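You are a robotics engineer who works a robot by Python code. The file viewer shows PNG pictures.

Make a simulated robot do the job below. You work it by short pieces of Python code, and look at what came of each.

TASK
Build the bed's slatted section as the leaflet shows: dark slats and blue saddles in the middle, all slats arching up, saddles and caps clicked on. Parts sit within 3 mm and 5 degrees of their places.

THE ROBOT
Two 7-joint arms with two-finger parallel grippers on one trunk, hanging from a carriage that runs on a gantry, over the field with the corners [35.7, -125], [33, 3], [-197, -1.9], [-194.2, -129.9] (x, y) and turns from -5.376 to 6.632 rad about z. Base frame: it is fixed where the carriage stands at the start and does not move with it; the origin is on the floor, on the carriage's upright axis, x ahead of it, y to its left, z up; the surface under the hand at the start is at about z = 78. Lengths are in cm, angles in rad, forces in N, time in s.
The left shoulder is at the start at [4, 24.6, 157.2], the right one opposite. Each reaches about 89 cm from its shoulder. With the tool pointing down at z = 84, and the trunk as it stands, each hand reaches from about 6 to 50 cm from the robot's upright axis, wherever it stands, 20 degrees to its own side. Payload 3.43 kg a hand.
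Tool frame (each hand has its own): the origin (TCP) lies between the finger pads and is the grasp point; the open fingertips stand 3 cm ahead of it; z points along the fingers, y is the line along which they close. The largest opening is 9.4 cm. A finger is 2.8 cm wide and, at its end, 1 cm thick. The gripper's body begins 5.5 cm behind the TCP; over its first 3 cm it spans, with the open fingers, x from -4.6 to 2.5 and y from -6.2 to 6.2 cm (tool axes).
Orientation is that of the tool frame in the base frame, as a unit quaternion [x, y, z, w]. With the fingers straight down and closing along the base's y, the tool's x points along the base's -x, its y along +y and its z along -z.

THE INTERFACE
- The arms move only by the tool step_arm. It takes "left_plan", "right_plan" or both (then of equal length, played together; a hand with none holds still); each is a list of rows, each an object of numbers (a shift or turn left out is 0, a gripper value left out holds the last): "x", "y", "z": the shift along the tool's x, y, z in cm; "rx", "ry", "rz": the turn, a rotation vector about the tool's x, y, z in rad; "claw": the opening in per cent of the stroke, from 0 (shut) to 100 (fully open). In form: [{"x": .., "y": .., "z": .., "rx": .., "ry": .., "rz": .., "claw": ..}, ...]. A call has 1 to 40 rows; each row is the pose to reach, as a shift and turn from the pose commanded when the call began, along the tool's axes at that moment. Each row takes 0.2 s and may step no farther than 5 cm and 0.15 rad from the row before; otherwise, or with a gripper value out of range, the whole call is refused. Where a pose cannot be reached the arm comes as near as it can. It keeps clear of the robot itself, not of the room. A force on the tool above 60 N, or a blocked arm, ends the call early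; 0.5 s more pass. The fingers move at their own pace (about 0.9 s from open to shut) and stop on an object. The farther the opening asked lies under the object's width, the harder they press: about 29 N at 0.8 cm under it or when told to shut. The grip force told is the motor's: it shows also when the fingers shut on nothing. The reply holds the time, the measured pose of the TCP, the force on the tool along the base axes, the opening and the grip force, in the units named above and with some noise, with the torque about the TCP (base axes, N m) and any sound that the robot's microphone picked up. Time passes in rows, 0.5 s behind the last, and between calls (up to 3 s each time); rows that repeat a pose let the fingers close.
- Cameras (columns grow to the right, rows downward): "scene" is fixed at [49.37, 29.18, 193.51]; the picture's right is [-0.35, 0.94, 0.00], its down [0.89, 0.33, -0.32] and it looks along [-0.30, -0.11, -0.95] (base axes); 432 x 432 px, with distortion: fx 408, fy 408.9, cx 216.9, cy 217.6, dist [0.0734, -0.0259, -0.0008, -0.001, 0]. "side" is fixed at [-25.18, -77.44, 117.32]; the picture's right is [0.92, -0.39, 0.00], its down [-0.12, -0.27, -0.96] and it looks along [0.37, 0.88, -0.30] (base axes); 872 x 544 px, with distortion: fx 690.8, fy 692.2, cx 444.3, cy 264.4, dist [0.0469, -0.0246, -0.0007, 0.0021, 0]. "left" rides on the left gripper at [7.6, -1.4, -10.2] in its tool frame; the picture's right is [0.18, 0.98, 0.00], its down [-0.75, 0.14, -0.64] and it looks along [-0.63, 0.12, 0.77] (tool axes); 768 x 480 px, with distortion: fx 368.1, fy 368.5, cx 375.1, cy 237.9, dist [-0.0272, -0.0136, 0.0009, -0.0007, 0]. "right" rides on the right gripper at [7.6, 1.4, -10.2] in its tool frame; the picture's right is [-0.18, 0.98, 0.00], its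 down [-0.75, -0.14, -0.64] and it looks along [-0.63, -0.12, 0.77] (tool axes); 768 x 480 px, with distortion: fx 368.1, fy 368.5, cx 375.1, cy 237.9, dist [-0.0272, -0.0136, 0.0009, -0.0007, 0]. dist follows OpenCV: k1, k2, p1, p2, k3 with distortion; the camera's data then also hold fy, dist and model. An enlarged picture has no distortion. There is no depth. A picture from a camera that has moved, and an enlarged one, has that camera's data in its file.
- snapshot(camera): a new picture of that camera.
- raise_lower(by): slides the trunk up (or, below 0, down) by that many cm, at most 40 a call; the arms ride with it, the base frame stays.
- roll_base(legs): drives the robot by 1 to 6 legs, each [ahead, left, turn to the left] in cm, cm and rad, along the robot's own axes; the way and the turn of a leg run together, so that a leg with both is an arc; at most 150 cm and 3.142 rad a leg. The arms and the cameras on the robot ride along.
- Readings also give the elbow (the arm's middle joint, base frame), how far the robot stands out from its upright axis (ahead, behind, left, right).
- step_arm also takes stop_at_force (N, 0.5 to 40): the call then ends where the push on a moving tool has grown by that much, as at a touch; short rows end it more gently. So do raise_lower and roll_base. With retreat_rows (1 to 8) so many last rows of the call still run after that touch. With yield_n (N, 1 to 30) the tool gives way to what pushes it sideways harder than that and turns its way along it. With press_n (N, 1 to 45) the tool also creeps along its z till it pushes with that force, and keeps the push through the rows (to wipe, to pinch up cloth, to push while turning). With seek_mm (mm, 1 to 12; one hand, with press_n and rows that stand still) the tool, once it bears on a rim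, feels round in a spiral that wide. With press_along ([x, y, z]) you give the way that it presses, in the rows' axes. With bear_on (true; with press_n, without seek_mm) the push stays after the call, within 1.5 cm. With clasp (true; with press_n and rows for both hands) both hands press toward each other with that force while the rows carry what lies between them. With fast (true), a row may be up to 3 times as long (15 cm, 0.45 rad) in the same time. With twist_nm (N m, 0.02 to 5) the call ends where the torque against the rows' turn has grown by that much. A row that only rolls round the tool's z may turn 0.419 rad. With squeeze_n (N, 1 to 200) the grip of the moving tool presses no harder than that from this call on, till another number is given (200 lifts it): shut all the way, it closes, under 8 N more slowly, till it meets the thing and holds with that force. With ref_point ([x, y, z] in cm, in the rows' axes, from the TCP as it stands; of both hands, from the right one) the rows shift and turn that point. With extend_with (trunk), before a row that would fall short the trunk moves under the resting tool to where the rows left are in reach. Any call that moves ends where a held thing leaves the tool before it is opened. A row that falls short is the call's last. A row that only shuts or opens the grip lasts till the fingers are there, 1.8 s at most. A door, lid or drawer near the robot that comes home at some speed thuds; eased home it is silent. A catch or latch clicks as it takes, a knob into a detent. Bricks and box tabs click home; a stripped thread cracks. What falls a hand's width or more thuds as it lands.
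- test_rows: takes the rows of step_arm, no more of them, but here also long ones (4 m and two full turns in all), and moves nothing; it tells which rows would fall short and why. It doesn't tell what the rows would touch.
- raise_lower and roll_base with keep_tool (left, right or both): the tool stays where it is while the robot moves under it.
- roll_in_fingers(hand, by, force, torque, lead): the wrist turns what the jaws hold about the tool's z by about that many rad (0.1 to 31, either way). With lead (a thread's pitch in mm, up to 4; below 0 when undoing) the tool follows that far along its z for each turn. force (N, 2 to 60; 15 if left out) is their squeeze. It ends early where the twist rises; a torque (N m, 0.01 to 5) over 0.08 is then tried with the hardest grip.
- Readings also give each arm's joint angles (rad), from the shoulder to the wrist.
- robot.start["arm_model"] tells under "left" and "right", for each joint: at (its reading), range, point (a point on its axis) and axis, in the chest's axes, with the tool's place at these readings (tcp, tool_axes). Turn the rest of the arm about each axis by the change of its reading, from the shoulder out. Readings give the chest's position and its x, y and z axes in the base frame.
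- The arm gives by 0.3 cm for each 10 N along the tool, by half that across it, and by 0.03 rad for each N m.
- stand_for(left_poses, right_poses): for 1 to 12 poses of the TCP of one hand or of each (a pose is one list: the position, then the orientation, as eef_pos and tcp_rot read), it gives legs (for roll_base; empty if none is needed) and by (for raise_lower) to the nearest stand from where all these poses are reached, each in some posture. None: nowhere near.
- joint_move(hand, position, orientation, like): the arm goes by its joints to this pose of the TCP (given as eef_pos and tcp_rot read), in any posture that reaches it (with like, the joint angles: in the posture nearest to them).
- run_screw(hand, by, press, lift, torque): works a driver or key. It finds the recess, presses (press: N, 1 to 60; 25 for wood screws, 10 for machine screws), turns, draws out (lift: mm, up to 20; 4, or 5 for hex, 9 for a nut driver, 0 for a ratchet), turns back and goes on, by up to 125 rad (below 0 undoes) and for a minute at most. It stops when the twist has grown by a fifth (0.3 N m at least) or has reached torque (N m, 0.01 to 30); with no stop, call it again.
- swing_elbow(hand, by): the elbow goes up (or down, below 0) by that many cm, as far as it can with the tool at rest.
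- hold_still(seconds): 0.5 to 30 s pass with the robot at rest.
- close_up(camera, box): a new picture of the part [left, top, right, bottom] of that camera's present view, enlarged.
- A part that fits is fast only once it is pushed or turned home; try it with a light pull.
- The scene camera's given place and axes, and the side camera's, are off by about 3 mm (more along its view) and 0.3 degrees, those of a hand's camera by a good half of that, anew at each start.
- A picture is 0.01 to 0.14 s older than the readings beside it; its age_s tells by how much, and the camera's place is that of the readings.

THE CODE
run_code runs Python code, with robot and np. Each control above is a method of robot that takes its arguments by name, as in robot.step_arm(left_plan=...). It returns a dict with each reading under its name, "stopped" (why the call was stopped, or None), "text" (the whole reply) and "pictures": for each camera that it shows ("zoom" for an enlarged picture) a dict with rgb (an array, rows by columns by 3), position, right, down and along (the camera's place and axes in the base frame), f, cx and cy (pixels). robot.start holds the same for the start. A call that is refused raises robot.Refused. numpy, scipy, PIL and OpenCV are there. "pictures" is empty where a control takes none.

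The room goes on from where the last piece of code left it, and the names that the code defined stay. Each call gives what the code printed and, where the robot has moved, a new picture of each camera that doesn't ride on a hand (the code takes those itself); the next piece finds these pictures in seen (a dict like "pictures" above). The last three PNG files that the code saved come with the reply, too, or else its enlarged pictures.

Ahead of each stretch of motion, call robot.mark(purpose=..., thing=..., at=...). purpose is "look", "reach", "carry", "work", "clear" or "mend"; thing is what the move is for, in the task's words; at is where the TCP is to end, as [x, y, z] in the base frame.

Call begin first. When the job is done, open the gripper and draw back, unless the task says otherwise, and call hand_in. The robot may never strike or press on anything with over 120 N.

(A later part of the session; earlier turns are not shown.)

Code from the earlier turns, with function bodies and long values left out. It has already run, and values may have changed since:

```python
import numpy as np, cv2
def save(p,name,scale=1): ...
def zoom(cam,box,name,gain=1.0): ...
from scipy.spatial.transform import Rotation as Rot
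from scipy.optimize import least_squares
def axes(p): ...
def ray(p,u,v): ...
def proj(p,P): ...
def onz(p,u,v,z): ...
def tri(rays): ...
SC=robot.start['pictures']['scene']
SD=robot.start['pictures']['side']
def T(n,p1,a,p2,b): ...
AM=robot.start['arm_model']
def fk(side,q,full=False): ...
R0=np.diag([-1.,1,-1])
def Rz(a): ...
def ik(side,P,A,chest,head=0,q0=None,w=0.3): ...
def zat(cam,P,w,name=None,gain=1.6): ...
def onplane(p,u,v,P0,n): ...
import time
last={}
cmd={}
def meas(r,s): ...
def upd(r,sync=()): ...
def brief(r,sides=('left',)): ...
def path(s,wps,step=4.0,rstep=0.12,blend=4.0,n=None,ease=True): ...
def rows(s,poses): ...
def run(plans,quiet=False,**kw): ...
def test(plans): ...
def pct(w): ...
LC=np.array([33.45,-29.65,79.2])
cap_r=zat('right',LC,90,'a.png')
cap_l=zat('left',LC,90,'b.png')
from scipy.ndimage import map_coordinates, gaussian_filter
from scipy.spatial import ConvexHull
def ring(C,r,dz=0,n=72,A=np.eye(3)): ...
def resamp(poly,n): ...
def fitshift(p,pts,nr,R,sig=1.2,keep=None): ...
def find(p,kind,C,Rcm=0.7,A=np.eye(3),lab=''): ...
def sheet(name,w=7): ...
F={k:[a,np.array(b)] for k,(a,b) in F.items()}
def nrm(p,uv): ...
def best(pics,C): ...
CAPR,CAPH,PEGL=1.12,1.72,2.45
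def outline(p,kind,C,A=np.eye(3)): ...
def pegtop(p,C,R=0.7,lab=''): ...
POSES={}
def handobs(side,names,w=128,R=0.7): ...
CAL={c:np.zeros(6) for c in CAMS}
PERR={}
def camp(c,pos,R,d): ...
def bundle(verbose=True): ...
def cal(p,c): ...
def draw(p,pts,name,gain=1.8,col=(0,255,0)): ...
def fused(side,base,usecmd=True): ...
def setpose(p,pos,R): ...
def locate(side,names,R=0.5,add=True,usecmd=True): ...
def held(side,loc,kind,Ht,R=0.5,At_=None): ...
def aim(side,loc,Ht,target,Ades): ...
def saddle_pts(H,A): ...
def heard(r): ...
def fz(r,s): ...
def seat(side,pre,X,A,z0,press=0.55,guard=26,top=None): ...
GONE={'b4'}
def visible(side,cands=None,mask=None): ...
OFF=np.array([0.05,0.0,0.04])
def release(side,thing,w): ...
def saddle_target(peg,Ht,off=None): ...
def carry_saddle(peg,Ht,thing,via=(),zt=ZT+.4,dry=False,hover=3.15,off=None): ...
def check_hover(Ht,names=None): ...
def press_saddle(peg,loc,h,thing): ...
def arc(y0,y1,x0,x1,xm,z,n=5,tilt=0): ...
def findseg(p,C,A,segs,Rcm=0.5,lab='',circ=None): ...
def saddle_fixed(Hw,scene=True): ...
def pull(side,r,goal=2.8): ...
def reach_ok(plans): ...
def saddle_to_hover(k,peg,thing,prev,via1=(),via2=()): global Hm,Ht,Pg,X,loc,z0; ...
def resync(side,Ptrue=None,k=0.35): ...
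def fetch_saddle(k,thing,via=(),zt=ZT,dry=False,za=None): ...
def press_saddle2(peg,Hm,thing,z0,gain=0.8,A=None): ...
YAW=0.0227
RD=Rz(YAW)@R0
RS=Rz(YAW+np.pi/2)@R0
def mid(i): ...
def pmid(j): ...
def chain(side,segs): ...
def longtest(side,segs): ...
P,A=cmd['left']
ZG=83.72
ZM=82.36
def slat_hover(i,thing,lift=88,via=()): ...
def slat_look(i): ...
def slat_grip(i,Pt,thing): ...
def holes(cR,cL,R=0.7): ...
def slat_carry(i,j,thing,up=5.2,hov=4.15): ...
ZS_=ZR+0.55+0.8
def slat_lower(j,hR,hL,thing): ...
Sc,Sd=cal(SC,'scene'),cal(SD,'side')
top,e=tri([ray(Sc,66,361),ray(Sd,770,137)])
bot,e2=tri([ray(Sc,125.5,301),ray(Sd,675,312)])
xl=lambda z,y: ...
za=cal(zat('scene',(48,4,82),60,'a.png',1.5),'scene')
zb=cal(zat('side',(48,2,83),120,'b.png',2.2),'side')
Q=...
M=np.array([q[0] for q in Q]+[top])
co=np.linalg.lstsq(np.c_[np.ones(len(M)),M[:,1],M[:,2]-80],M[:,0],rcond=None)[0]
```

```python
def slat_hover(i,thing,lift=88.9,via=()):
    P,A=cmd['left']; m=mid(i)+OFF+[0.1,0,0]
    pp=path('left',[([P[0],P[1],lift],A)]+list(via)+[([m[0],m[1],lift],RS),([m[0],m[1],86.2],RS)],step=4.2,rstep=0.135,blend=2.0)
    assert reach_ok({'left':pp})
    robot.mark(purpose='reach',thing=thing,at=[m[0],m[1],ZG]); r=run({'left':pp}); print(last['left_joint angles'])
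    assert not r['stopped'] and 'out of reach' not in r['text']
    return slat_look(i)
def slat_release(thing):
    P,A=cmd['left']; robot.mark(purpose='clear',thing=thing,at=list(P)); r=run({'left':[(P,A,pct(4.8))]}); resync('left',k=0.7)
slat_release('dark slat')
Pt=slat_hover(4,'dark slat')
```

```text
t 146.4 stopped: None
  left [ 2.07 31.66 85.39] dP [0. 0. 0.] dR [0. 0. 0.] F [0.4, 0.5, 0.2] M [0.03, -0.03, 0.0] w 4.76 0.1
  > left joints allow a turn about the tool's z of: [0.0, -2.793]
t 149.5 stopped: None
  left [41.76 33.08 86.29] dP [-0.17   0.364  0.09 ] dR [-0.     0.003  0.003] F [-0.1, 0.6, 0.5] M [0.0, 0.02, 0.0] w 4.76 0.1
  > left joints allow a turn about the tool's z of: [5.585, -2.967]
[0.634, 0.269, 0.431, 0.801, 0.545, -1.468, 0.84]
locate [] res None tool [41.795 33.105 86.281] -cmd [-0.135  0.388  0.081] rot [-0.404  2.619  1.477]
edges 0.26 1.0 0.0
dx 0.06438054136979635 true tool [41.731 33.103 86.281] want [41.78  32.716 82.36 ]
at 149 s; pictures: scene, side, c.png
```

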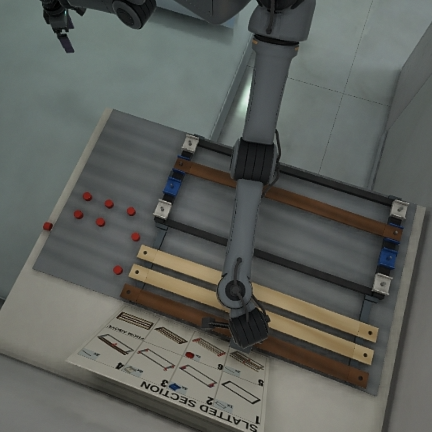

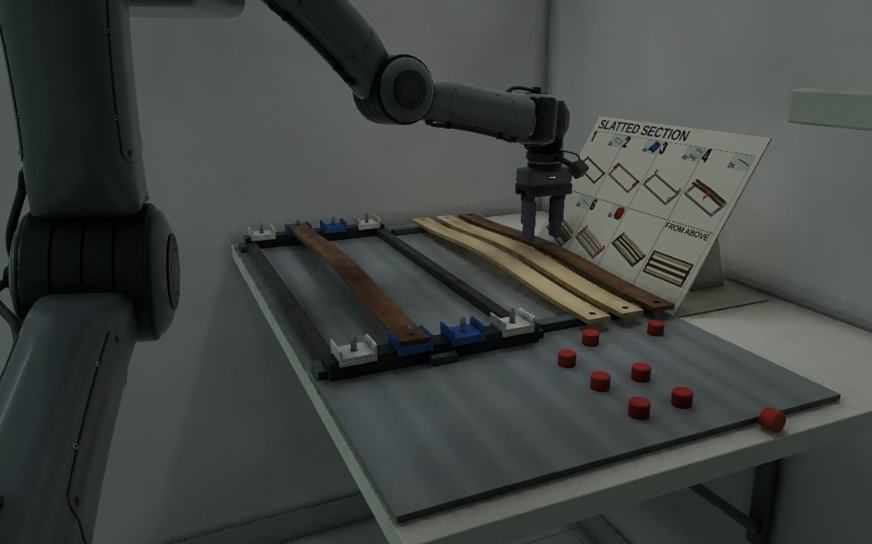

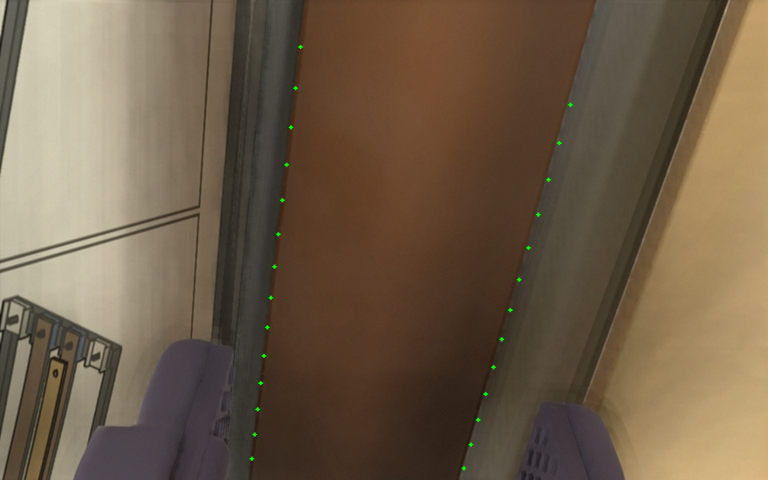

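```python
slat_grip(4,Pt,'dark slat')
hR,hL=slat_carry(4,3,'dark slat')
```

```text
t 151.4 stopped: None
  left [41.96 32.32 83.73] dP [ 0.03  -0.398 -0.03 ] dR [-0.001  0.004  0.003] F [-0.5, -0.4, 1.0] M [-0.03, 0.03, 0.01] w 3.8 28.7
  > left joints allow a turn about the tool's z of: [5.411, -2.618]
t 155.0 stopped: None
  left [ 9.98 31.68 87.69] dP [ 0.372 -0.292 -0.22 ] dR [-0.001  0.001  0.003] F [0.0, -0.1, -1.6] M [-0.05, -0.01, 0.03] w 3.76 28.8
  > left joints allow a turn about the tool's z of: [0.698, -2.443]
[-0.37, 0.037, 0.408, 2.056, 0.852, -1.806, 0.672]
   side 0.25 1.0 0.007   scene 0.14 0.97 0.024[10.472 -0.1   85.063] [0.005, 0.005]
   side 0.17 1.0 0.002   scene 0.15 1.0 0.022[ 9.017 63.827 85.078] [0.007, 0.007]
R [ 0.286 -0.078  1.203] L [ 0.287 -0.135  1.218]
at 155 s; pictures: scene, side, a.png
```

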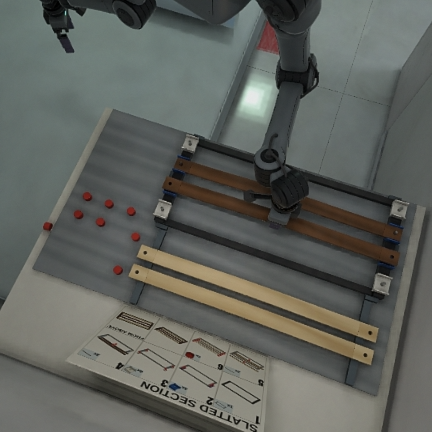

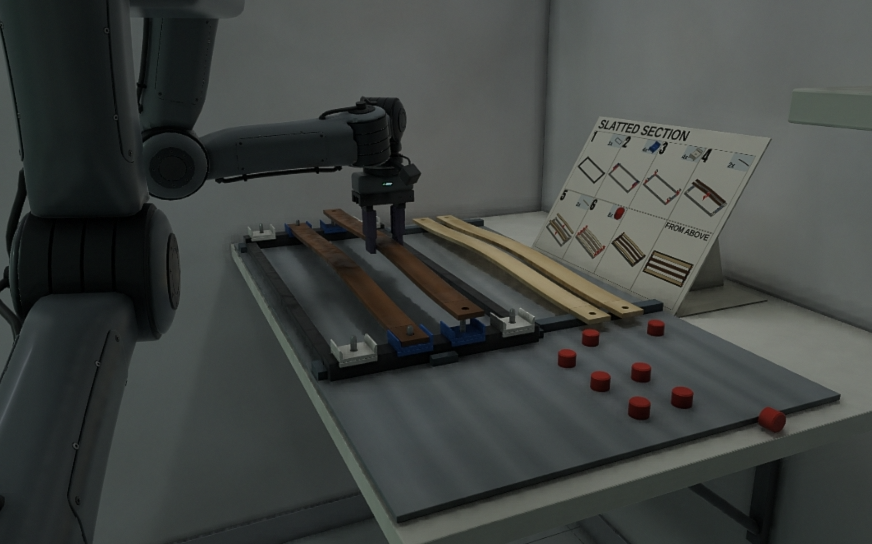

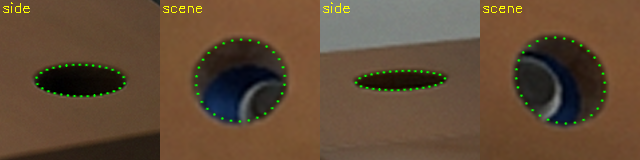

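```python
slat_lower(3,hR,hL,'dark slat')
P,A=cmd['left']
for i,j in ((2,1),(3,4)):
    m=mid(i); t=pmid(j)
    longtest('left',[([([P[0],P[1],88.9],A),([m[0],m[1],88.9],RS),([m[0],m[1],ZG],RS)],{}),([([m[0],m[1],ZG+5.2],RS),([t[0],t[1],ZG+5.2],RS),([t[0],t[1],ZG+1.7],RS)],{'step':3})])
```

```text
shift [-0.286  0.107] turn [-0. -0.  0.] z0 85.59542574988959
t 157.2 stopped: None
  left [ 9.36 31.93 85.4 ] dP [ 0.024 -0.143 -0.115] dR [-0.001 -0.001 -0.   ] F [3.4, 0.0, -0.4] M [0.01, -0.07, 0.0] w 3.76 28.7
  > left joints allow a turn about the tool's z of: [1.92, -2.618]
26 1 left hand would fall short: row 25, 26 (row 25: the arm would meet the robot's body; short by 0.9 cm and 0.0 rad; another posture of the arm reaches the last pose; with extend_with the robot looks for a place from which the rows are in reach)
False
22 1 True
at 157 s; pictures: scene, side, a.png, b.png
```

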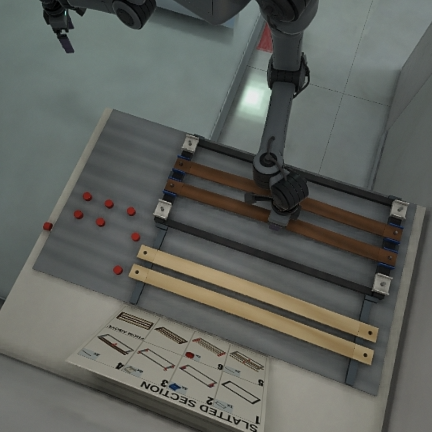

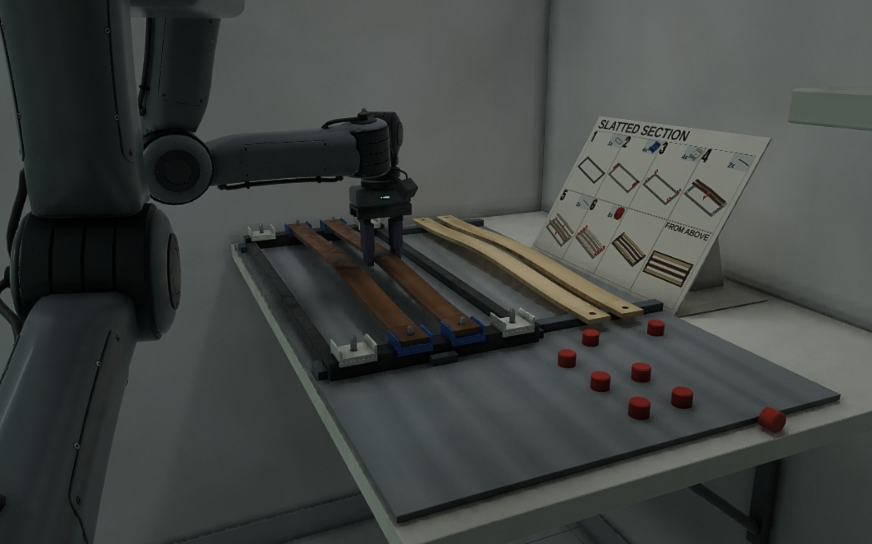

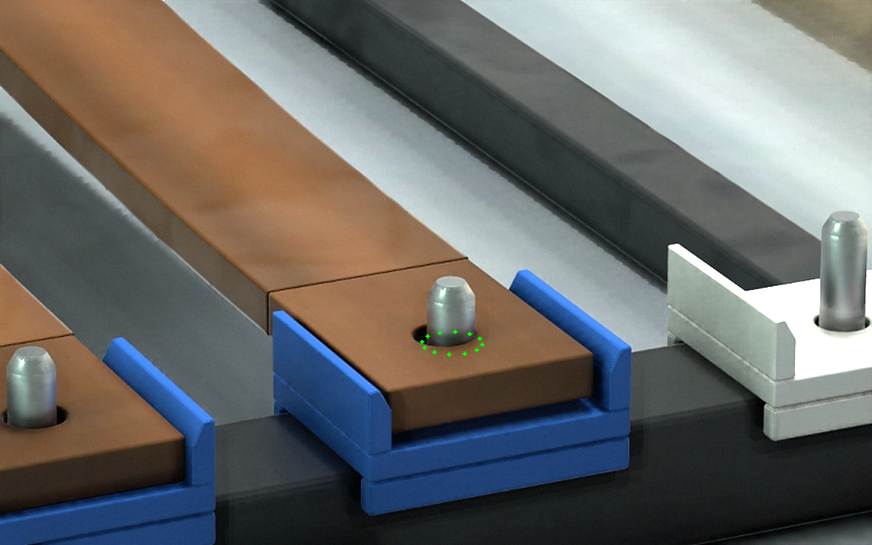

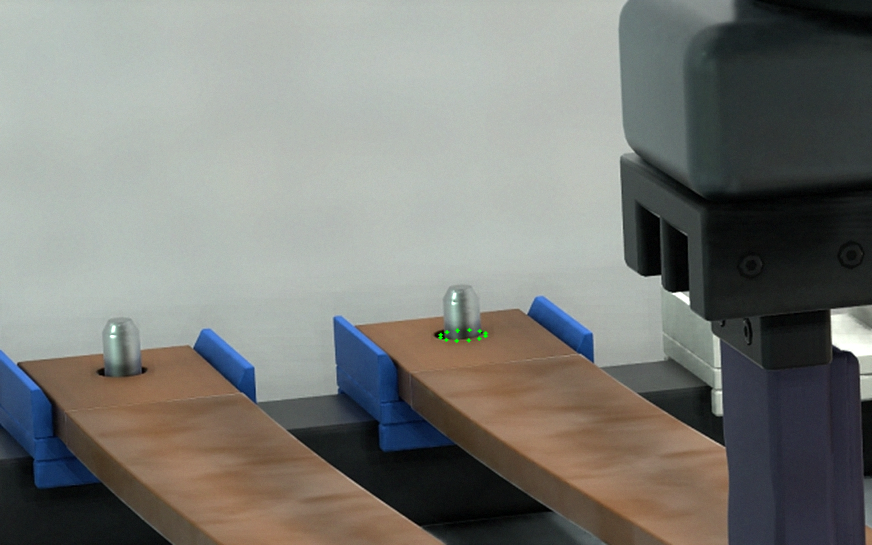

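```python
def redcontour(p):
    a=np.asarray(p['rgb']).astype(float); m=gaussian_filter((a[...,0]-a[...,1])/(a[...,0]+a[...,1]+8),1.0)
    cs,_=cv2.findContours((m>0.28).astype(np.uint8),cv2.RETR_EXTERNAL,cv2.CHAIN_APPROX_NONE)
    return cs
def capsil(p,C,A):
    X=np.r_[ring(C,CAPR-.15,0,A=A),ring(C,CAPR,-.15,A=A),ring(C,CAPR,-CAPH,A=A)]; U=proj(p,X); return U[ConvexHull(U).vertices].astype(np.float32)
def Aof(n):
    n=np.array(n,float)/np.linalg.norm(n); a=np.cross([0.3,0.2,0.9] if abs(n[2])<.8 else [1,0,0],n); a/=np.linalg.norm(a); return np.stack([a,np.cross(n,a),n],1)
def fitcap(pics,M0,n0,name=None):
    cs=[]
    for p in pics:
        u=proj(p,M0); c=max(redcontour(p),key=lambda c:cv2.pointPolygonTest(c,(float(u[0]),float(u[1])),True))[:,0].astype(float); cs.append(c[::max(1,len(c)//80)])
    B=Aof(n0)
    def par(x): n=B@np.r_[x[3:5],1]; n/=np.linalg.norm(n); return x[:3],n
    def f(x):
        M,n=par(x); o=[]
        for p,c in zip(pics,cs):
            U=capsil(p,M+n*CAPH/2,Aof(n)).astype(float); s=p['f']/np.linalg.norm(M-p['position'])
            E=np.roll(U,-1,0)-U; N=np.c_[E[:,1],-E[:,0]]; N/=np.linalg.norm(N,axis=1)[:,None]+1e-9; N*=np.sign(((U-U.mean(0))*N).sum(1))[:,None]
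            o.append(((c[:,None]-U[None])*N[None]).sum(2).max(1)/s-x[5])
        return np.concatenate(o)
    s=least_squares(f,np.r_[M0,0,0,0],loss='soft_l1',f_scale=0.02,diff_step=None,x_scale=1); M,n=par(s.x); print('cap centre',M,'top axis',n,'grow',s.x[5].round(3),'rms',np.median(np.abs(s.fun)).round(3)); return M,n
lp=[cal(zat('side',LC,90),'side'),cal(zat('scene',LC,40),'scene')]
for pid,z,s in ((1,cap_l,'left'),(2,cap_r,'right')): lp.append(setpose(z,*camp(s,*POSES[pid][1:3],CAL[s]+PERR[pid])))
LM,LN=fitcap(lp,np.array([33.3,-29.5,79.2]),[0,-1,-0.1])
for p,nm in zip(lp[:3],'abc'):
    A=Aof(LN); C=LM+LN*CAPH/2; draw(p,np.r_[ring(C,CAPR-.15,0,24,A),ring(C,CAPR,-CAPH,24,A)],nm+'.png',1.6)
print('mat edge',onz(lp[1],392,5,78.93),onz(lp[1],176,428,78.93),'table edge',onz(lp[1],295,2,78.1),onz(lp[1],77,428,78.1))
```

```text
cap centre [ 33.368 -29.433  79.157] top axis [ 0.037 -0.999  0.002] grow -0.04 rms 0.034
mat edge [ 26.941 -27.916  78.93 ] [ 39.533 -27.699  78.93 ] table edge [ 27.647 -30.858  78.1  ] [ 40.398 -30.57   78.1  ]
at 157 s; pictures: a.png, b.png, c.png
```

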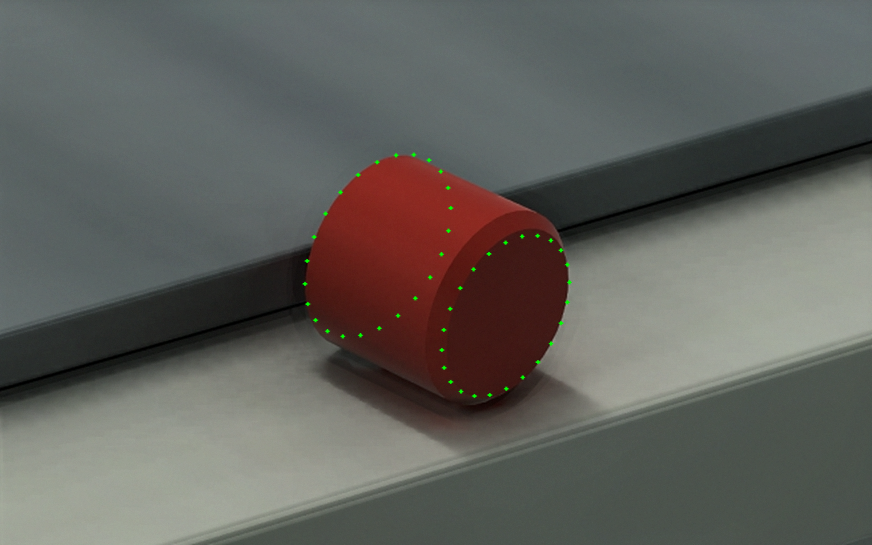

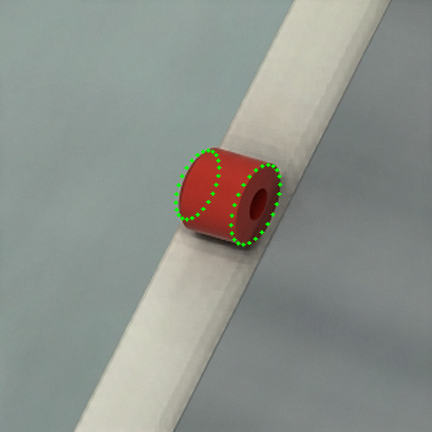

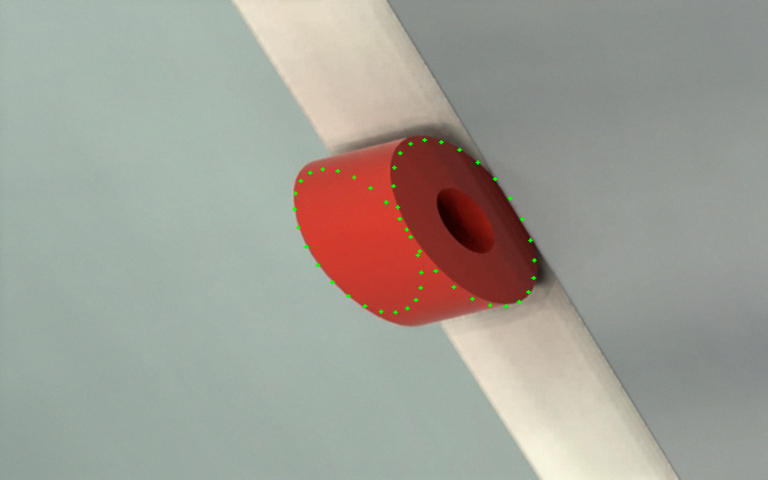

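```python
def ik2(side,P,A,chest,head,q0,j2min=-0.13):
    m=AM[side]; rg=np.array(m['range']).copy(); rg[1,0]=j2min; H=Rz(head)
    Pc=H.T@(np.array(P)-np.array(chest)); Ac=H.T@A; mid_=rg.mean(1); half=(rg[:,1]-rg[:,0])/2
    def f(q):
        p,a=fk(side,q); return np.r_[(p-Pc)*10,Rot.from_matrix(a@Ac.T).as_rotvec()*200,0.3*((q-mid_)/half)**5]
    s=least_squares(f,np.clip(q0,rg[:,0]+.02,rg[:,1]-.02),bounds=(rg[:,0]+.01,rg[:,1]-.01),max_nfev=40)
    p,a,pts=fk(side,s.x,True); e=np.linalg.norm(p-Pc)+20*Rot.from_matrix(a@Ac.T).magnitude()
    return s.x,e,pts@H.T+np.array(chest)
def shelfdist(pts):
    X=np.vstack([np.linspace(pts[1],pts[3],12),np.linspace(pts[3],pts[5],12)])
    d=np.c_[np.maximum(10-X[:,0],0),np.maximum(X[:,1]+45,0),np.maximum(np.maximum(112.5-X[:,2],X[:,2]-115),0)]; return np.linalg.norm(d,axis=1).min()
def lyingpose(th):
    s=-LN*[1,1,0]; s/=np.linalg.norm(s); t=np.array([0,0,1.]); d=s*np.sin(th)-t*np.cos(th); w=s*np.cos(th)+t*np.sin(th)
    K=LM+s*0.55+t*(2.8*np.sin(th)-0.9); tip=K-1.4*w
    return tip-3*d,np.stack([w,np.cross(d,w),d],1)
t0=time.time()
for th in (70,85):
    P,A=lyingpose(np.radians(th))
    for chest,head in [((-20,-9,128),0.2),((-22,-15,126),0.35),((-22,-22,126),0.5),((-18,-15,130),0.3),((-15,-9,132),0.1)]:
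        q,e,pts=ik2('right',P,A,chest,head,[0.3,0.6,-0.3,1.0,0.8,-0.5,0.5])
        q2,e2,p2=ik2('right',[17.7,0,86],Rz(0.8)@R0,chest,head,[0.1,0,-0.8,1.5,0,-1.6,0])
        print(th,chest,head,q.round(2),round(e,2),'elbow',pts[3].round(0),'shelf',round(shelfdist(pts),1),'| peg',q2.round(2),round(e2,2))
print(time.time()-t0)
for chest,head in [((-26,-9,136.2),-0.288),((-28,-9,136.2),-0.288),((-29,-6,136.2),-0.288)]:
    print(chest)
    for n,P,A,q0 in [('s1',(-5.5,31.6,85.4),RS,[-.5,0,.5,2.2,.7,-1.7,.6]),('s1h',(-5.5,31.6,89),RS,[-.5,0,.5,2.2,.7,-1.7,.6]),('c4',(27,-22.6,82.5),RD,None),('c1',(21,-22.8,82.5),RD,None),('c7',(37.9,-4.9,82.5),RD,None),('L4',(16.3,64.1,86.3),RD,[.1,.4,1.2,1.1,.3,-1.6,-1.3])]:
        q,e,pts=ik2('left',P,A,chest,head,q0 or [.4,0,-.5,1,0,-1.5,.8]); print('  ',n,q.round(2),round(e,2))
```

```text
70 (-20, -9, 128) 0.2 [ 0.72 -0.05  1.45  0.9  -0.   -2.    0.78] 4.61 elbow [ 11. -29. 103.] shelf 16.1 | peg [ 0.25  0.01 -0.86  1.75  0.53 -1.96 -0.26] 0.0
70 (-22, -15, 126) 0.35 [ 0.74 -0.12  1.55  1.1   0.01 -2.    0.8 ] 6.56 elbow [ 12. -28. 101.] shelf 15.4 | peg [ 0.33 -0.02 -0.8   1.69  0.56 -2.   -0.19] 0.0
70 (-22, -22, 126) 0.5 [ 0.8  -0.12  1.82  1.17 -0.32 -2.    1.02] 7.11 elbow [ 14. -29. 102.] shelf 11.5 | peg [ 0.4  -0.05 -0.78  1.59  0.65 -1.98 -0.16] 0.0
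70 (-18, -15, 130) 0.3 [ 0.67 -0.12  1.52  1.    0.06 -2.    0.69] 4.65 elbow [ 13. -30. 103.] shelf 12.9 | peg [ 0.27 -0.03 -0.92  1.65  0.64 -1.9  -0.2 ] 0.0
70 (-15, -9, 132) 0.1 [ 0.65 -0.12  1.38  0.88  0.03 -2.    0.69] 2.64 elbow [ 12. -30. 105.] shelf 14.6 | peg [ 0.19 -0.01 -1.01  1.7   0.57 -1.86 -0.25] 0.0
85 (-20, -9, 128) 0.2 [ 0.8   0.34  1.28  0.1   0.91 -2.   -0.1 ] 0.0 elbow [ 14. -42. 107.] shelf 5.2 | peg [ 0.25  0.01 -0.86  1.75  0.53 -1.96 -0.26] 0.0
85 (-22, -15, 126) 0.35 [ 0.8   0.41  1.33  0.04  1.18 -2.   -0.34] 1.68 elbow [ 16. -44. 106.] shelf 3.0 | peg [ 0.33 -0.02 -0.8   1.69  0.56 -2.   -0.19] 0.0
85 (-22, -22, 126) 0.5 [ 0.8  -0.12  1.86  1.11 -0.01 -2.    0.74] 9.36 elbow [ 14. -29. 102.] shelf 11.5 | peg [ 0.4  -0.05 -0.78  1.59  0.65 -1.98 -0.16] 0.0
85 (-18, -15, 130) 0.3 [ 0.74  0.35  1.3   0.04  1.22 -2.   -0.45] 0.51 elbow [ 18. -45. 108.] shelf 1.8 | peg [ 0.27 -0.03 -0.92  1.65  0.64 -1.9  -0.2 ] 0.0
85 (-15, -9, 132) 0.1 [ 0.62  0.22  1.83  0.17 -0.74 -1.96  1.36] 0.0 elbow [ 11. -42. 105.] shelf 6.1 | peg [ 0.19 -0.01 -1.01  1.7   0.57 -1.86 -0.25] 0.0
2.266084909439087
(-26, -9, 136.2)
   s1 [-0.55 -0.12  0.59  2.1   1.46 -1.78 -0.15] 0.69
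   s1h [-0.63 -0.11  0.58  2.23  1.34 -1.83  0.01] 0.0
   c4 [ 0.81 -0.09 -0.69  0.59 -1.04 -1.08  1.86] 0.0
   c1 [ 0.62 -0.07 -0.63  0.89 -1.19 -1.25  2.04] 0.0
   c7 [ 0.61  0.06 -0.08  0.8  -0.52 -1.39  0.86] 0.0
   L4 [ 0.19  0.67  1.24  0.77 -0.17 -1.46 -0.84] 0.0
(-28, -9, 136.2)
   s1 [-0.5  -0.12  0.6   2.08  1.43 -1.76 -0.14] 0.0
   s1h [-0.61 -0.07  0.56  2.21  1.29 -1.84  0.1 ] 0.0
   c4 [ 0.82 -0.12 -0.6   0.51 -0.9  -1.12  1.67] 0.06
   c1 [ 0.68 -0.07 -0.65  0.8  -1.15 -1.19  1.99] 0.0
   c7 [ 0.7   0.05 -0.09  0.66 -0.45 -1.33  0.78] 0.0
   L4 [ 0.24  0.73  1.18  0.66 -0.19 -1.42 -0.78] 0.0
(-29, -6, 136.2)
   s1 [-0.53 -0.12  0.48  2.12  1.41 -1.72 -0.  ] 0.0
   s1h [-0.64 -0.04  0.43  2.25  1.28 -1.8   0.24] 0.0
   c4 [ 0.83 -0.12 -0.68  0.53 -0.88 -1.03  1.71] 2.75
   c1 [ 0.85 -0.12 -0.91  0.6  -1.12 -0.93  2.1 ] 0.63
   c7 [ 0.84  0.01 -0.16  0.42 -0.37 -1.23  0.76] 0.0
   L4 [ 0.26  0.61  1.14  0.84  0.1  -1.49 -1.01] 0.0
at 157 s; pictures: none, as the robot has not moved
```

```python
P,A=cmd['left']; m=mid(2); t=pmid(1)
def lean(a): return Rot.from_rotvec(Rz(YAW)@[a,0,0]).as_matrix()@RS
for a,dy,dz in [(0.25,0,0),(-0.25,0,0),(0,-2,0.5),(0,2,0.5),(0.4,0,0),(-0.4,0,0)]:
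    Aa=lean(a); o=np.array([0,dy,dz+ZM-0.4])-Aa[:,2]*1.75; print(a,dy,dz,o,end=' ')
    mm=np.r_[m[:2],0]+o; tt=np.r_[t[:2],0]+o
    longtest('left',[([([P[0],P[1],88.9],A),(mm+[0,0,5.2],Aa),(mm,Aa)],{}),([(mm+[0,0,5.2],Aa),(tt+[0,0,5.2],Aa),(tt+[0,0,4.15],Aa)],{'step':3}),([(tt+[0,0,1.2],Aa)],{'n':6})])
```

```text
0.25 0 0 [ 0.01  -0.433 83.656] 31 1 True
-0.25 0 0 [-0.01   0.433 83.656] 31 1 left hand would fall short: row 22, 23, 24, 25, 26, 27, 28, 29, 30, 31 (row 22: the arm would meet the robot's body; short by 0.6 cm and 0.0 rad; another posture of the arm reaches the last pose; with extend_with the robot looks for a place from which the rows are in reach)
False
0 -2 0.5 [ 0.   -2.   84.21] 31 1 left hand would fall short: row 28, 29, 30, 31 (row 28: the arm would meet the robot's body; short by 0.6 cm and 0.0 rad; another posture of the arm reaches the last pose; with extend_with the robot looks for a place from which the rows are in reach)
False
0 2 0.5 [ 0.    2.   84.21] 31 1 left hand would fall short: row 30, 31 (row 30: the arm would meet the robot's body; short by 0.6 cm and 0.0 rad; another posture of the arm reaches the last pose; with extend_with the robot looks for a place from which the rows are in reach)
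False
0.4 0 0 [ 0.015 -0.681 83.572] 31 1 True
-0.4 0 0 [-0.015  0.681 83.572] 31 1 left hand would fall short: row 16, 17, 18, 19, 20, 21, 22, 23, 24, 25, 26, 27, 28, 29, 30, 31 (row 16: joint 6 at its end (1 is at the shoulder); short by 2.3 cm and 0.0 rad; another posture of the arm reaches the last pose; with extend_with the robot looks for a place from which the rows are in reach)
False
at 157 s; pictures: scene, side
```

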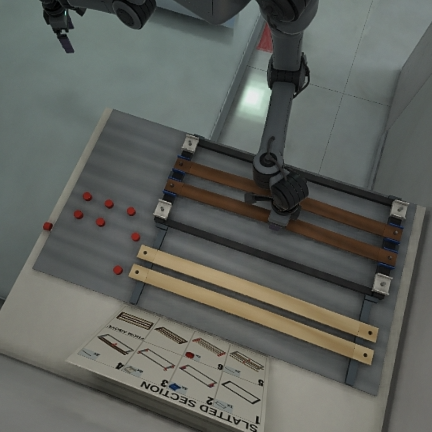

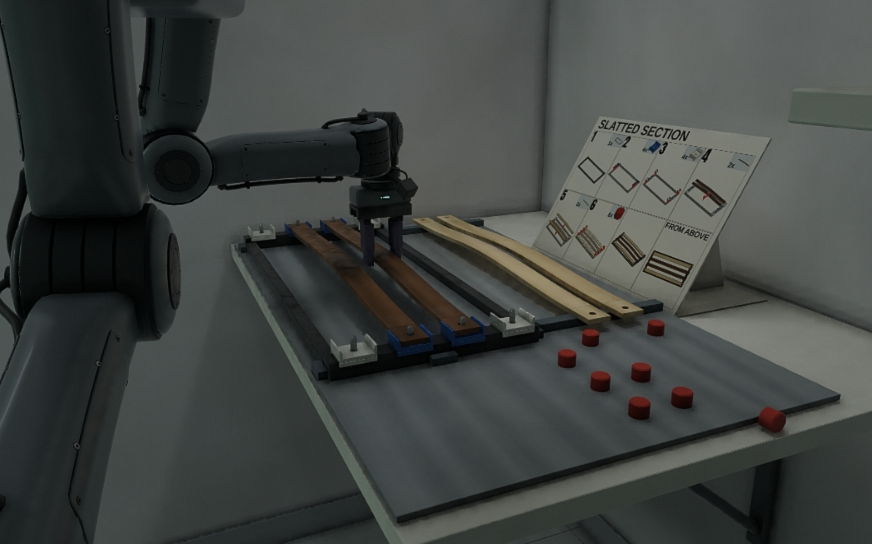

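```python
def slat_pose(i,a):
    Aa=lean(a); return np.r_[mid(i)[:2],ZM-0.4]-Aa[:,2]*1.75-Aa[:,1]*0.10,Aa
def slat_hover(i,thing,a=0,lift=88.9):
    P,A=cmd['left']; G,Aa=slat_pose(i,a); G=G+OFF
    pp=path('left',[([P[0],P[1],lift],A),([G[0],G[1],lift+abs(a)],Aa),(G+[0,0,2.5+1.4*abs(a)],Aa)],step=4.2,rstep=0.135,blend=2.0)
    assert reach_ok({'left':pp})
    robot.mark(purpose='reach',thing=thing,at=list(G)); r=run({'left':pp}); print(last['left_joint angles'])
    assert not r['stopped'] and 'out of reach' not in r['text']
    return slat_look(i)
def slat_grip(i,Pt,thing,a=0):
    P,A=cmd['left']; _,Am=fused('left',robot.snapshot(camera='left')['pictures']['left'],False)
    Ac=Rot.from_rotvec(0.7*Rot.from_matrix(Am@A.T).as_rotvec()).as_matrix()@A
    cmd['left']=(Pt+OFF,Ac); G,Aa=slat_pose(i,a); G=G+OFF; h=cmd['left'][0][2]-G[2]
    pp=[(G+[0,0,z],Aa,None) for z in (h-0.4,h*0.45,0.3,0)]+[(G,Aa,0)]
    robot.mark(purpose='reach',thing=thing,at=list(G)); r=run({'left':pp})
    assert not r['stopped'] and 3.6<r['left_width']<3.95
    for s in 'RL': GONE.add('h%s%d'%(s,i))
def slat_release(thing,dz=0):
    P,A=cmd['left']; robot.mark(purpose='clear',thing=thing,at=list(P)); P=P-[0,0,dz]
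    r=run({'left':([(P,A,None)] if dz else [])+[(P,A,pct(4.8))]}); resync('left',k=0.5)
slat_release('dark slat',0.08)
Pt=slat_hover(2,'light slat',0.32)
Pg=F['pR3'][1]; draw(cal(zat('side',Pg,110),'side'),ring(np.r_[Pg[:2],ZS_],.505,n=12),'a.png',2.4)
```

```text
t 158.2 stopped: None
  left [ 9.33 31.92 85.4 ] dP [-0.006 -0.153 -0.035] dR [-0.004 -0.001  0.001] F [0.4, 0.3, 0.2] M [0.0, -0.02, 0.02] w 4.75 0.1
  > left joints allow a turn about the tool's z of: [1.92, -2.618]
t 160.3 stopped: None
  left [30.49 31.66 86.34] dP [ 0.145 -0.236 -0.269] dR [-0.     0.001 -0.005] F [1.0, -0.7, 1.2] M [-0.01, 0.0, -0.04] w 4.75 0.0
  > left joints allow a turn about the tool's z of: [5.76, -2.443]
[0.133, 0.382, -0.007, 1.433, 0.693, -1.681, 1.124]
locate [] res None tool [30.44  31.751 86.442] -cmd [ 0.094 -0.145 -0.168] rot [-0.738  1.442 -4.904]
edges 0.25 0.95 -0.0
dx -0.017993953131653338 true tool [30.458 31.751 86.442] want [30.183 32.444 82.36 ]
at 160 s; pictures: scene, side, c.png, a.png
```

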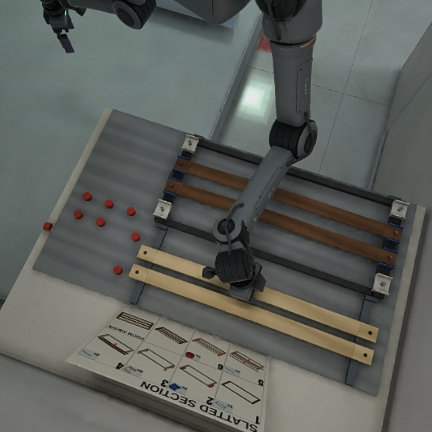

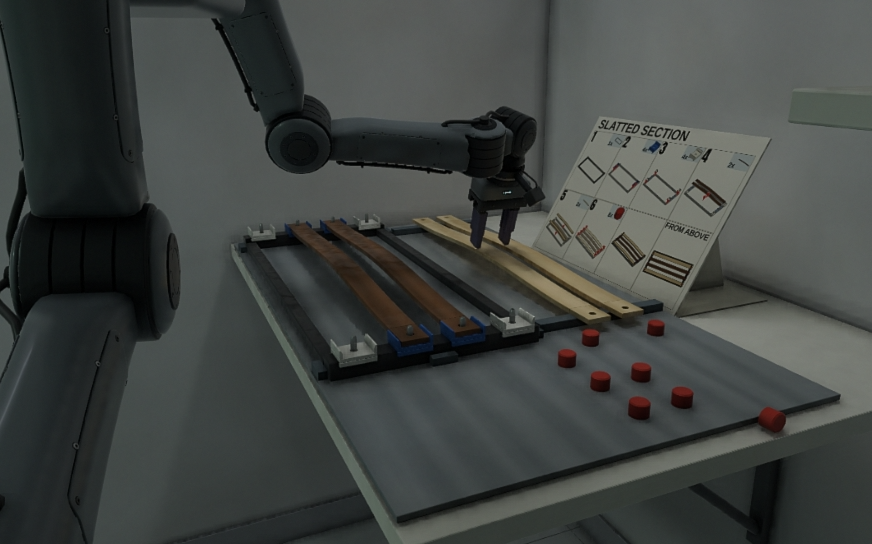

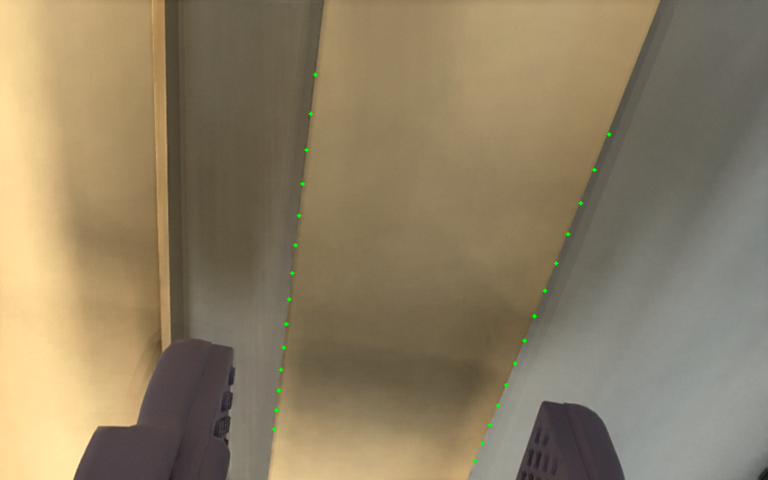

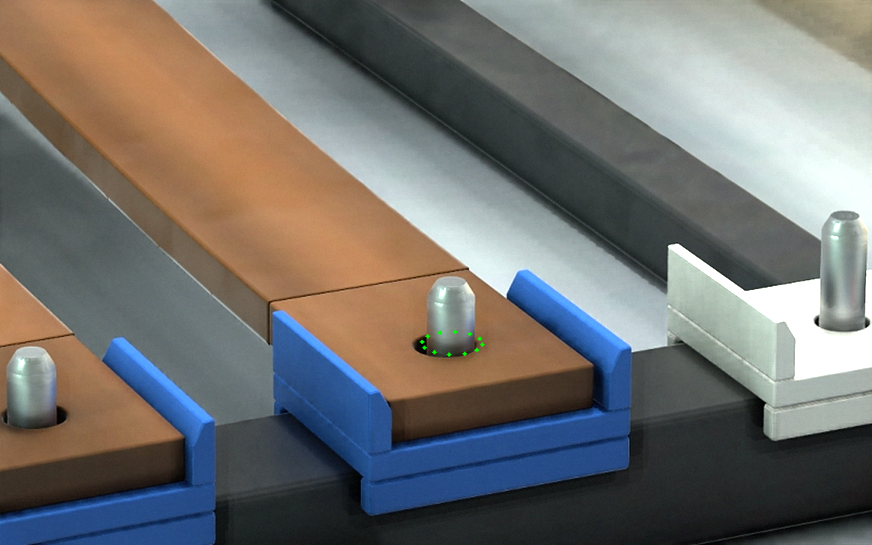

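```python
slat_grip(2,Pt,'light slat',0.32)
hR,hL=slat_carry(2,1,'light slat',up=5.4,hov=4.25)
```

```text
t 162.4 stopped: None
  left [30.32 32.07 83.61] dP [-0.025  0.174 -0.051] dR [-0.003 -0.     0.006] F [-0.7, -1.6, 0.2] M [0.14, -0.04, 0.0] w 3.78 28.9
  > left joints allow a turn about the tool's z of: [6.283, -4.189]
t 166.3 stopped: None
  left [-5.59 30.98 87.86] dP [-0.219 -0.1   -0.051] dR [-0.002  0.001  0.006] F [0.5, -0.5, -1.2] M [-0.01, -0.02, 0.01] w 3.78 29.4
  > left joints allow a turn about the tool's z of: [5.76, -1.92]
[-0.984, 0.44, -0.113, 2.339, 1.037, -1.461, 1.278]
   side 0.26 0.98 0.007   scene 0.21 1.0 0.019[-4.891 -0.614 85.316] [0.005, 0.005]
   side 0.25 1.0 -0.0   scene 0.16 1.0 0.023[-6.446 63.329 85.353] [0.0, 0.0]
R [-0.088 -0.25   1.455] L [-0.182 -0.29   1.493]
at 166 s; pictures: scene, side, a.png
```

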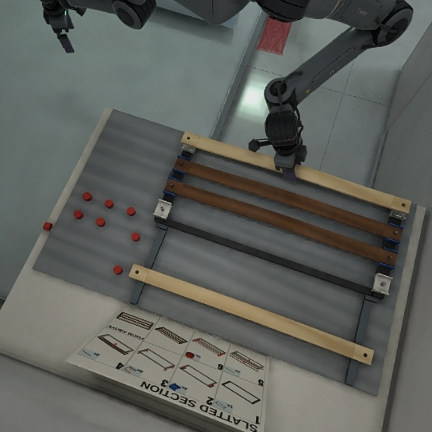

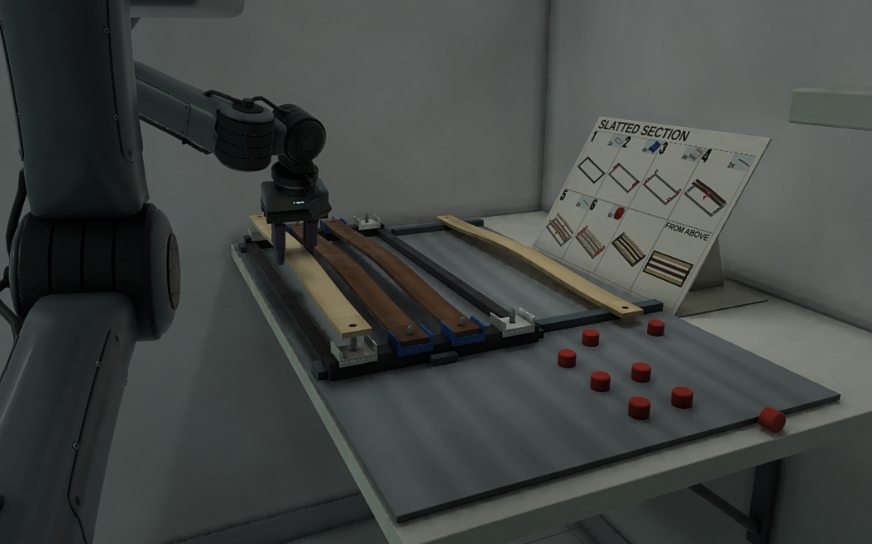

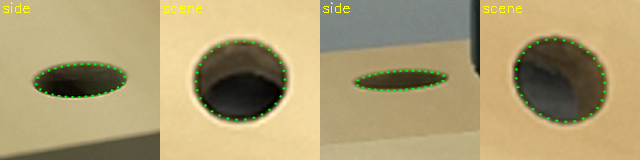

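```python
slat_lower(1,hR,hL,'light slat')
```

```text
shift [0.135 0.27 ] turn [-0.001 -0.    -0.001] z0 85.33235136754953
t 168.5 stopped: None
  left [-5.5  31.26 85.31] dP [-0.257 -0.076  0.058] dR [-0.001  0.001  0.008] F [0.3, -1.0, -1.7] M [-0.02, 0.02, -0.03] w 3.78 29.3
  > left joints allow a turn about the tool's z of: [6.283, -1.571]
at 169 s; pictures: scene, side, a.png, b.png
```

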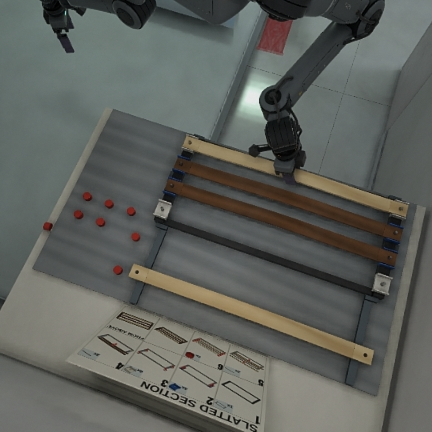

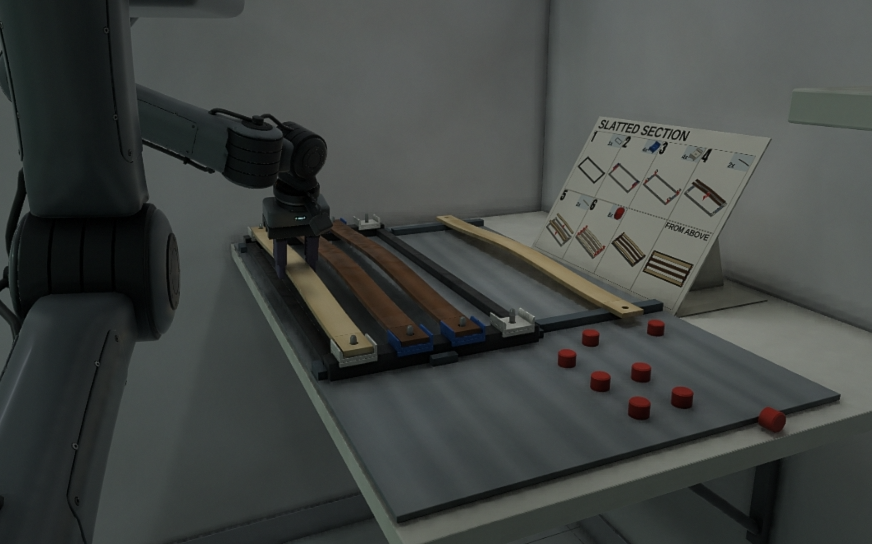

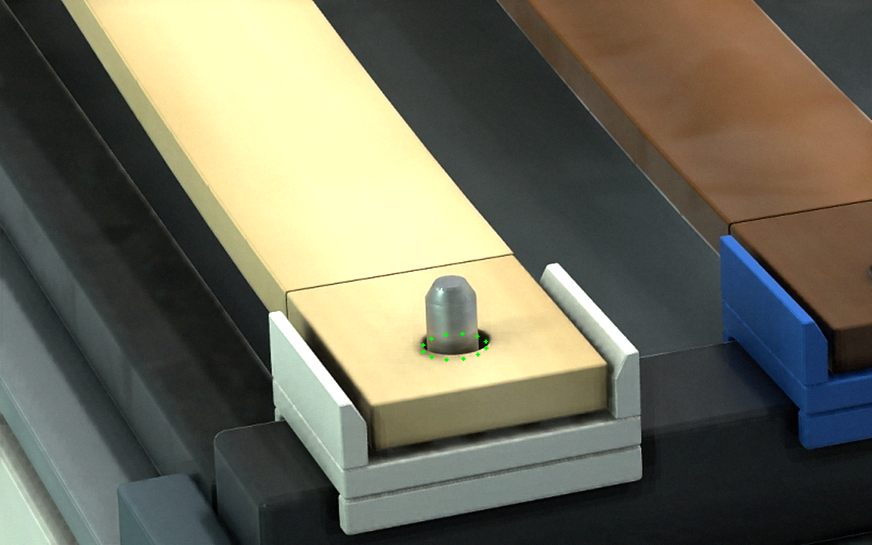

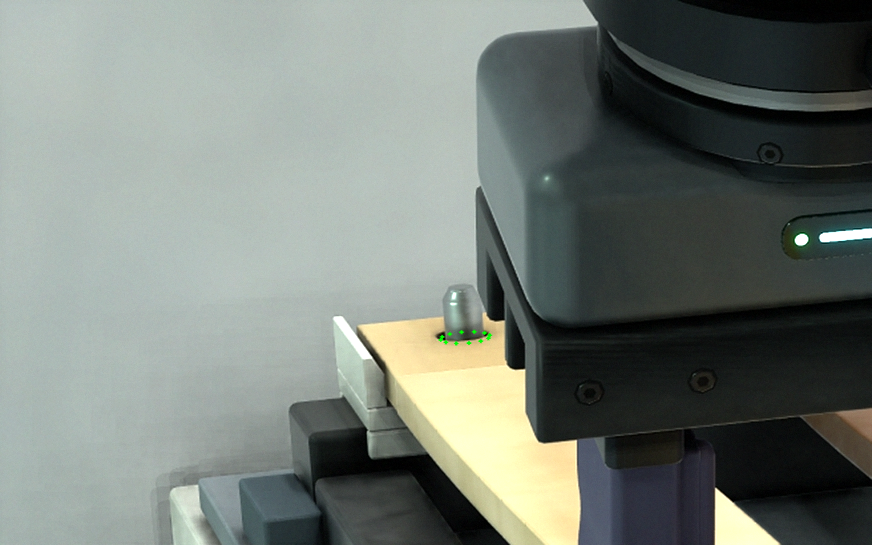

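```python
slat_release('light slat',0.08)
Pt=slat_hover(3,'light slat',0,lift=89.2)
assert np.linalg.norm(Pt[:2]-mid(3)[:2])<0.8
slat_grip(3,Pt,'light slat')
hR,hL=slat_carry(3,4,'light slat',up=5.2,hov=4.25)
```

```text
t 169.4 stopped: None
  left [-5.4  31.29 85.18] dP [-0.157 -0.046  0.008] dR [-0.003  0.002  0.008] F [-0.9, 0.0, 0.4] M [-0.01, 0.0, 0.01] w 4.78 0.1
  > left joints allow a turn about the tool's z of: [6.283, -1.571]
t 172.6 stopped: None
  left [36.06 32.54 86.24] dP [-0.071 -0.047 -0.01 ] dR [0.003 0.    0.003] F [0.0, 0.2, -0.2] M [0.01, -0.02, 0.05] w 4.78 0.1
  > left joints allow a turn about the tool's z of: [5.934, -4.189]
[0.421, 0.216, 0.394, 1.126, 0.73, -1.602, 0.709]
locate [] res None tool [36.095 32.565 86.273] -cmd [-0.036 -0.021  0.023] rot [ 2.602 -0.53   2.424]
edges 0.25 0.98 0.0
dx 0.04693170439770941 true tool [36.048 32.564 86.273] want [35.981 32.584 82.36 ]
t 174.8 stopped: None
  left [35.93 32.43 83.57] dP [-0.201 -0.157 -0.18 ] dR [ 0.003 -0.003 -0.006] F [-0.4, 0.3, 0.0] M [-0.01, -0.02, 0.02] w 3.77 29.1
  > left joints allow a turn about the tool's z of: [6.109, -4.189]
t 177.5 stopped: None
  left [17.18 32.07 87.69] dP [ 0.075 -0.073 -0.31 ] dR [ 0.001 -0.001 -0.006] F [-0.4, 0.6, -2.0] M [-0.02, 0.0, -0.03] w 3.77 29.0
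  > left joints allow a turn about the tool's z of: [0.698, -2.618]
[-0.185, 0.171, 0.339, 1.859, 0.927, -1.845, 0.656]
   side 0.27 1.0 0.004   scene 0.23 1.0 0.019[17.71   0.22  85.157] [0.007, 0.007]
   side 0.33 1.0 -0.002   scene 0.18 1.0 0.025[16.369 64.173 85.173] [0.009, 0.009]
R [0.027 0.071 1.296] L [0.143 0.04  1.314]
at 177 s; pictures: scene, side, c.png, a.png
```

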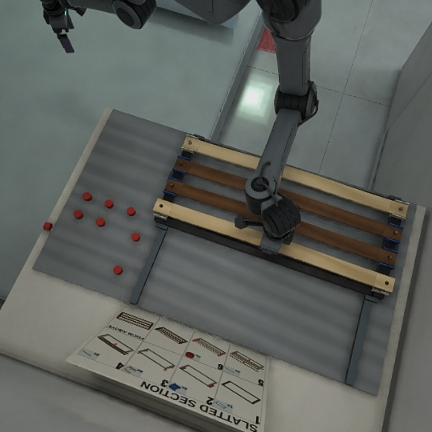

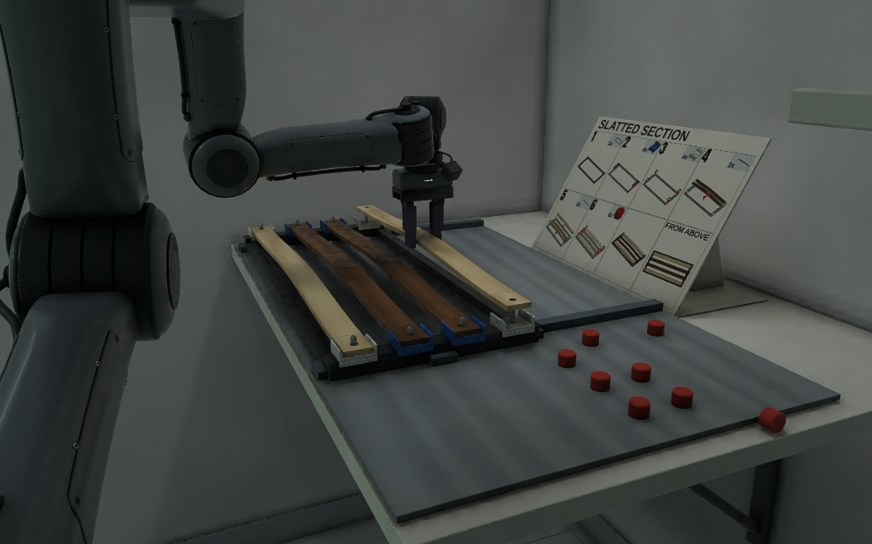

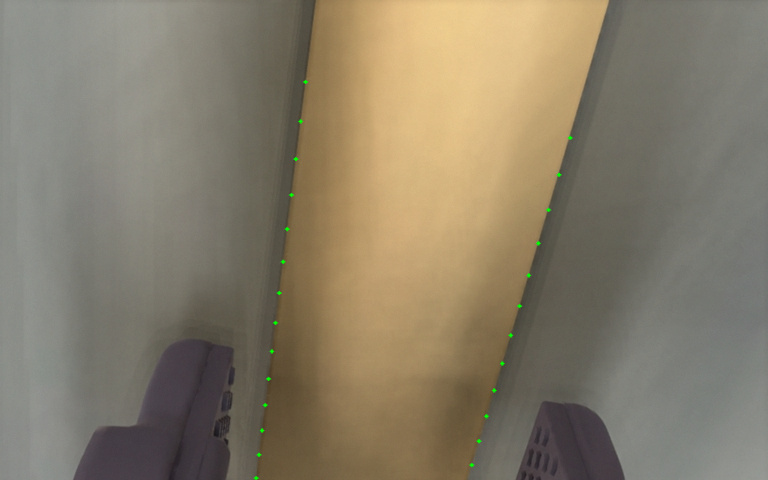

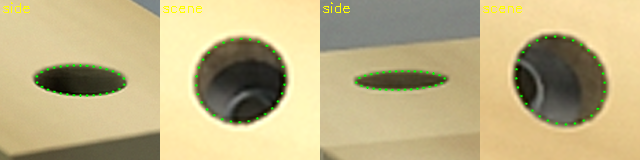

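```python
slat_lower(4,hR,hL,'light slat')
P,A=cmd['left']
for k in ('c6','c7','c3'):
    G=F[k][1]+[0,-0.1,1.66]
    pp=path('left',[([P[0],P[1],88.6],A),([G[0],G[1],88.2],RD),(G,RD)],step=4.2,rstep=0.135,blend=2.2); print(k,len(pp),reach_ok({'left':pp}))
```

```text
shift [-0.085 -0.056] turn [-0.    -0.     0.002] z0 85.5908015466122
t 179.8 stopped: None
  left [16.95 32.01 85.42] dP [-0.074 -0.08  -0.091] dR [ 0.002 -0.001 -0.008] F [-0.2, 0.1, -2.0] M [0.03, 0.06, 0.04] w 3.77 28.7
  > left joints allow a turn about the tool's z of: [5.061, -2.618]
c6 16 True
c7 16 True
c3 16 True
at 180 s; pictures: scene, side, a.png, b.png
```

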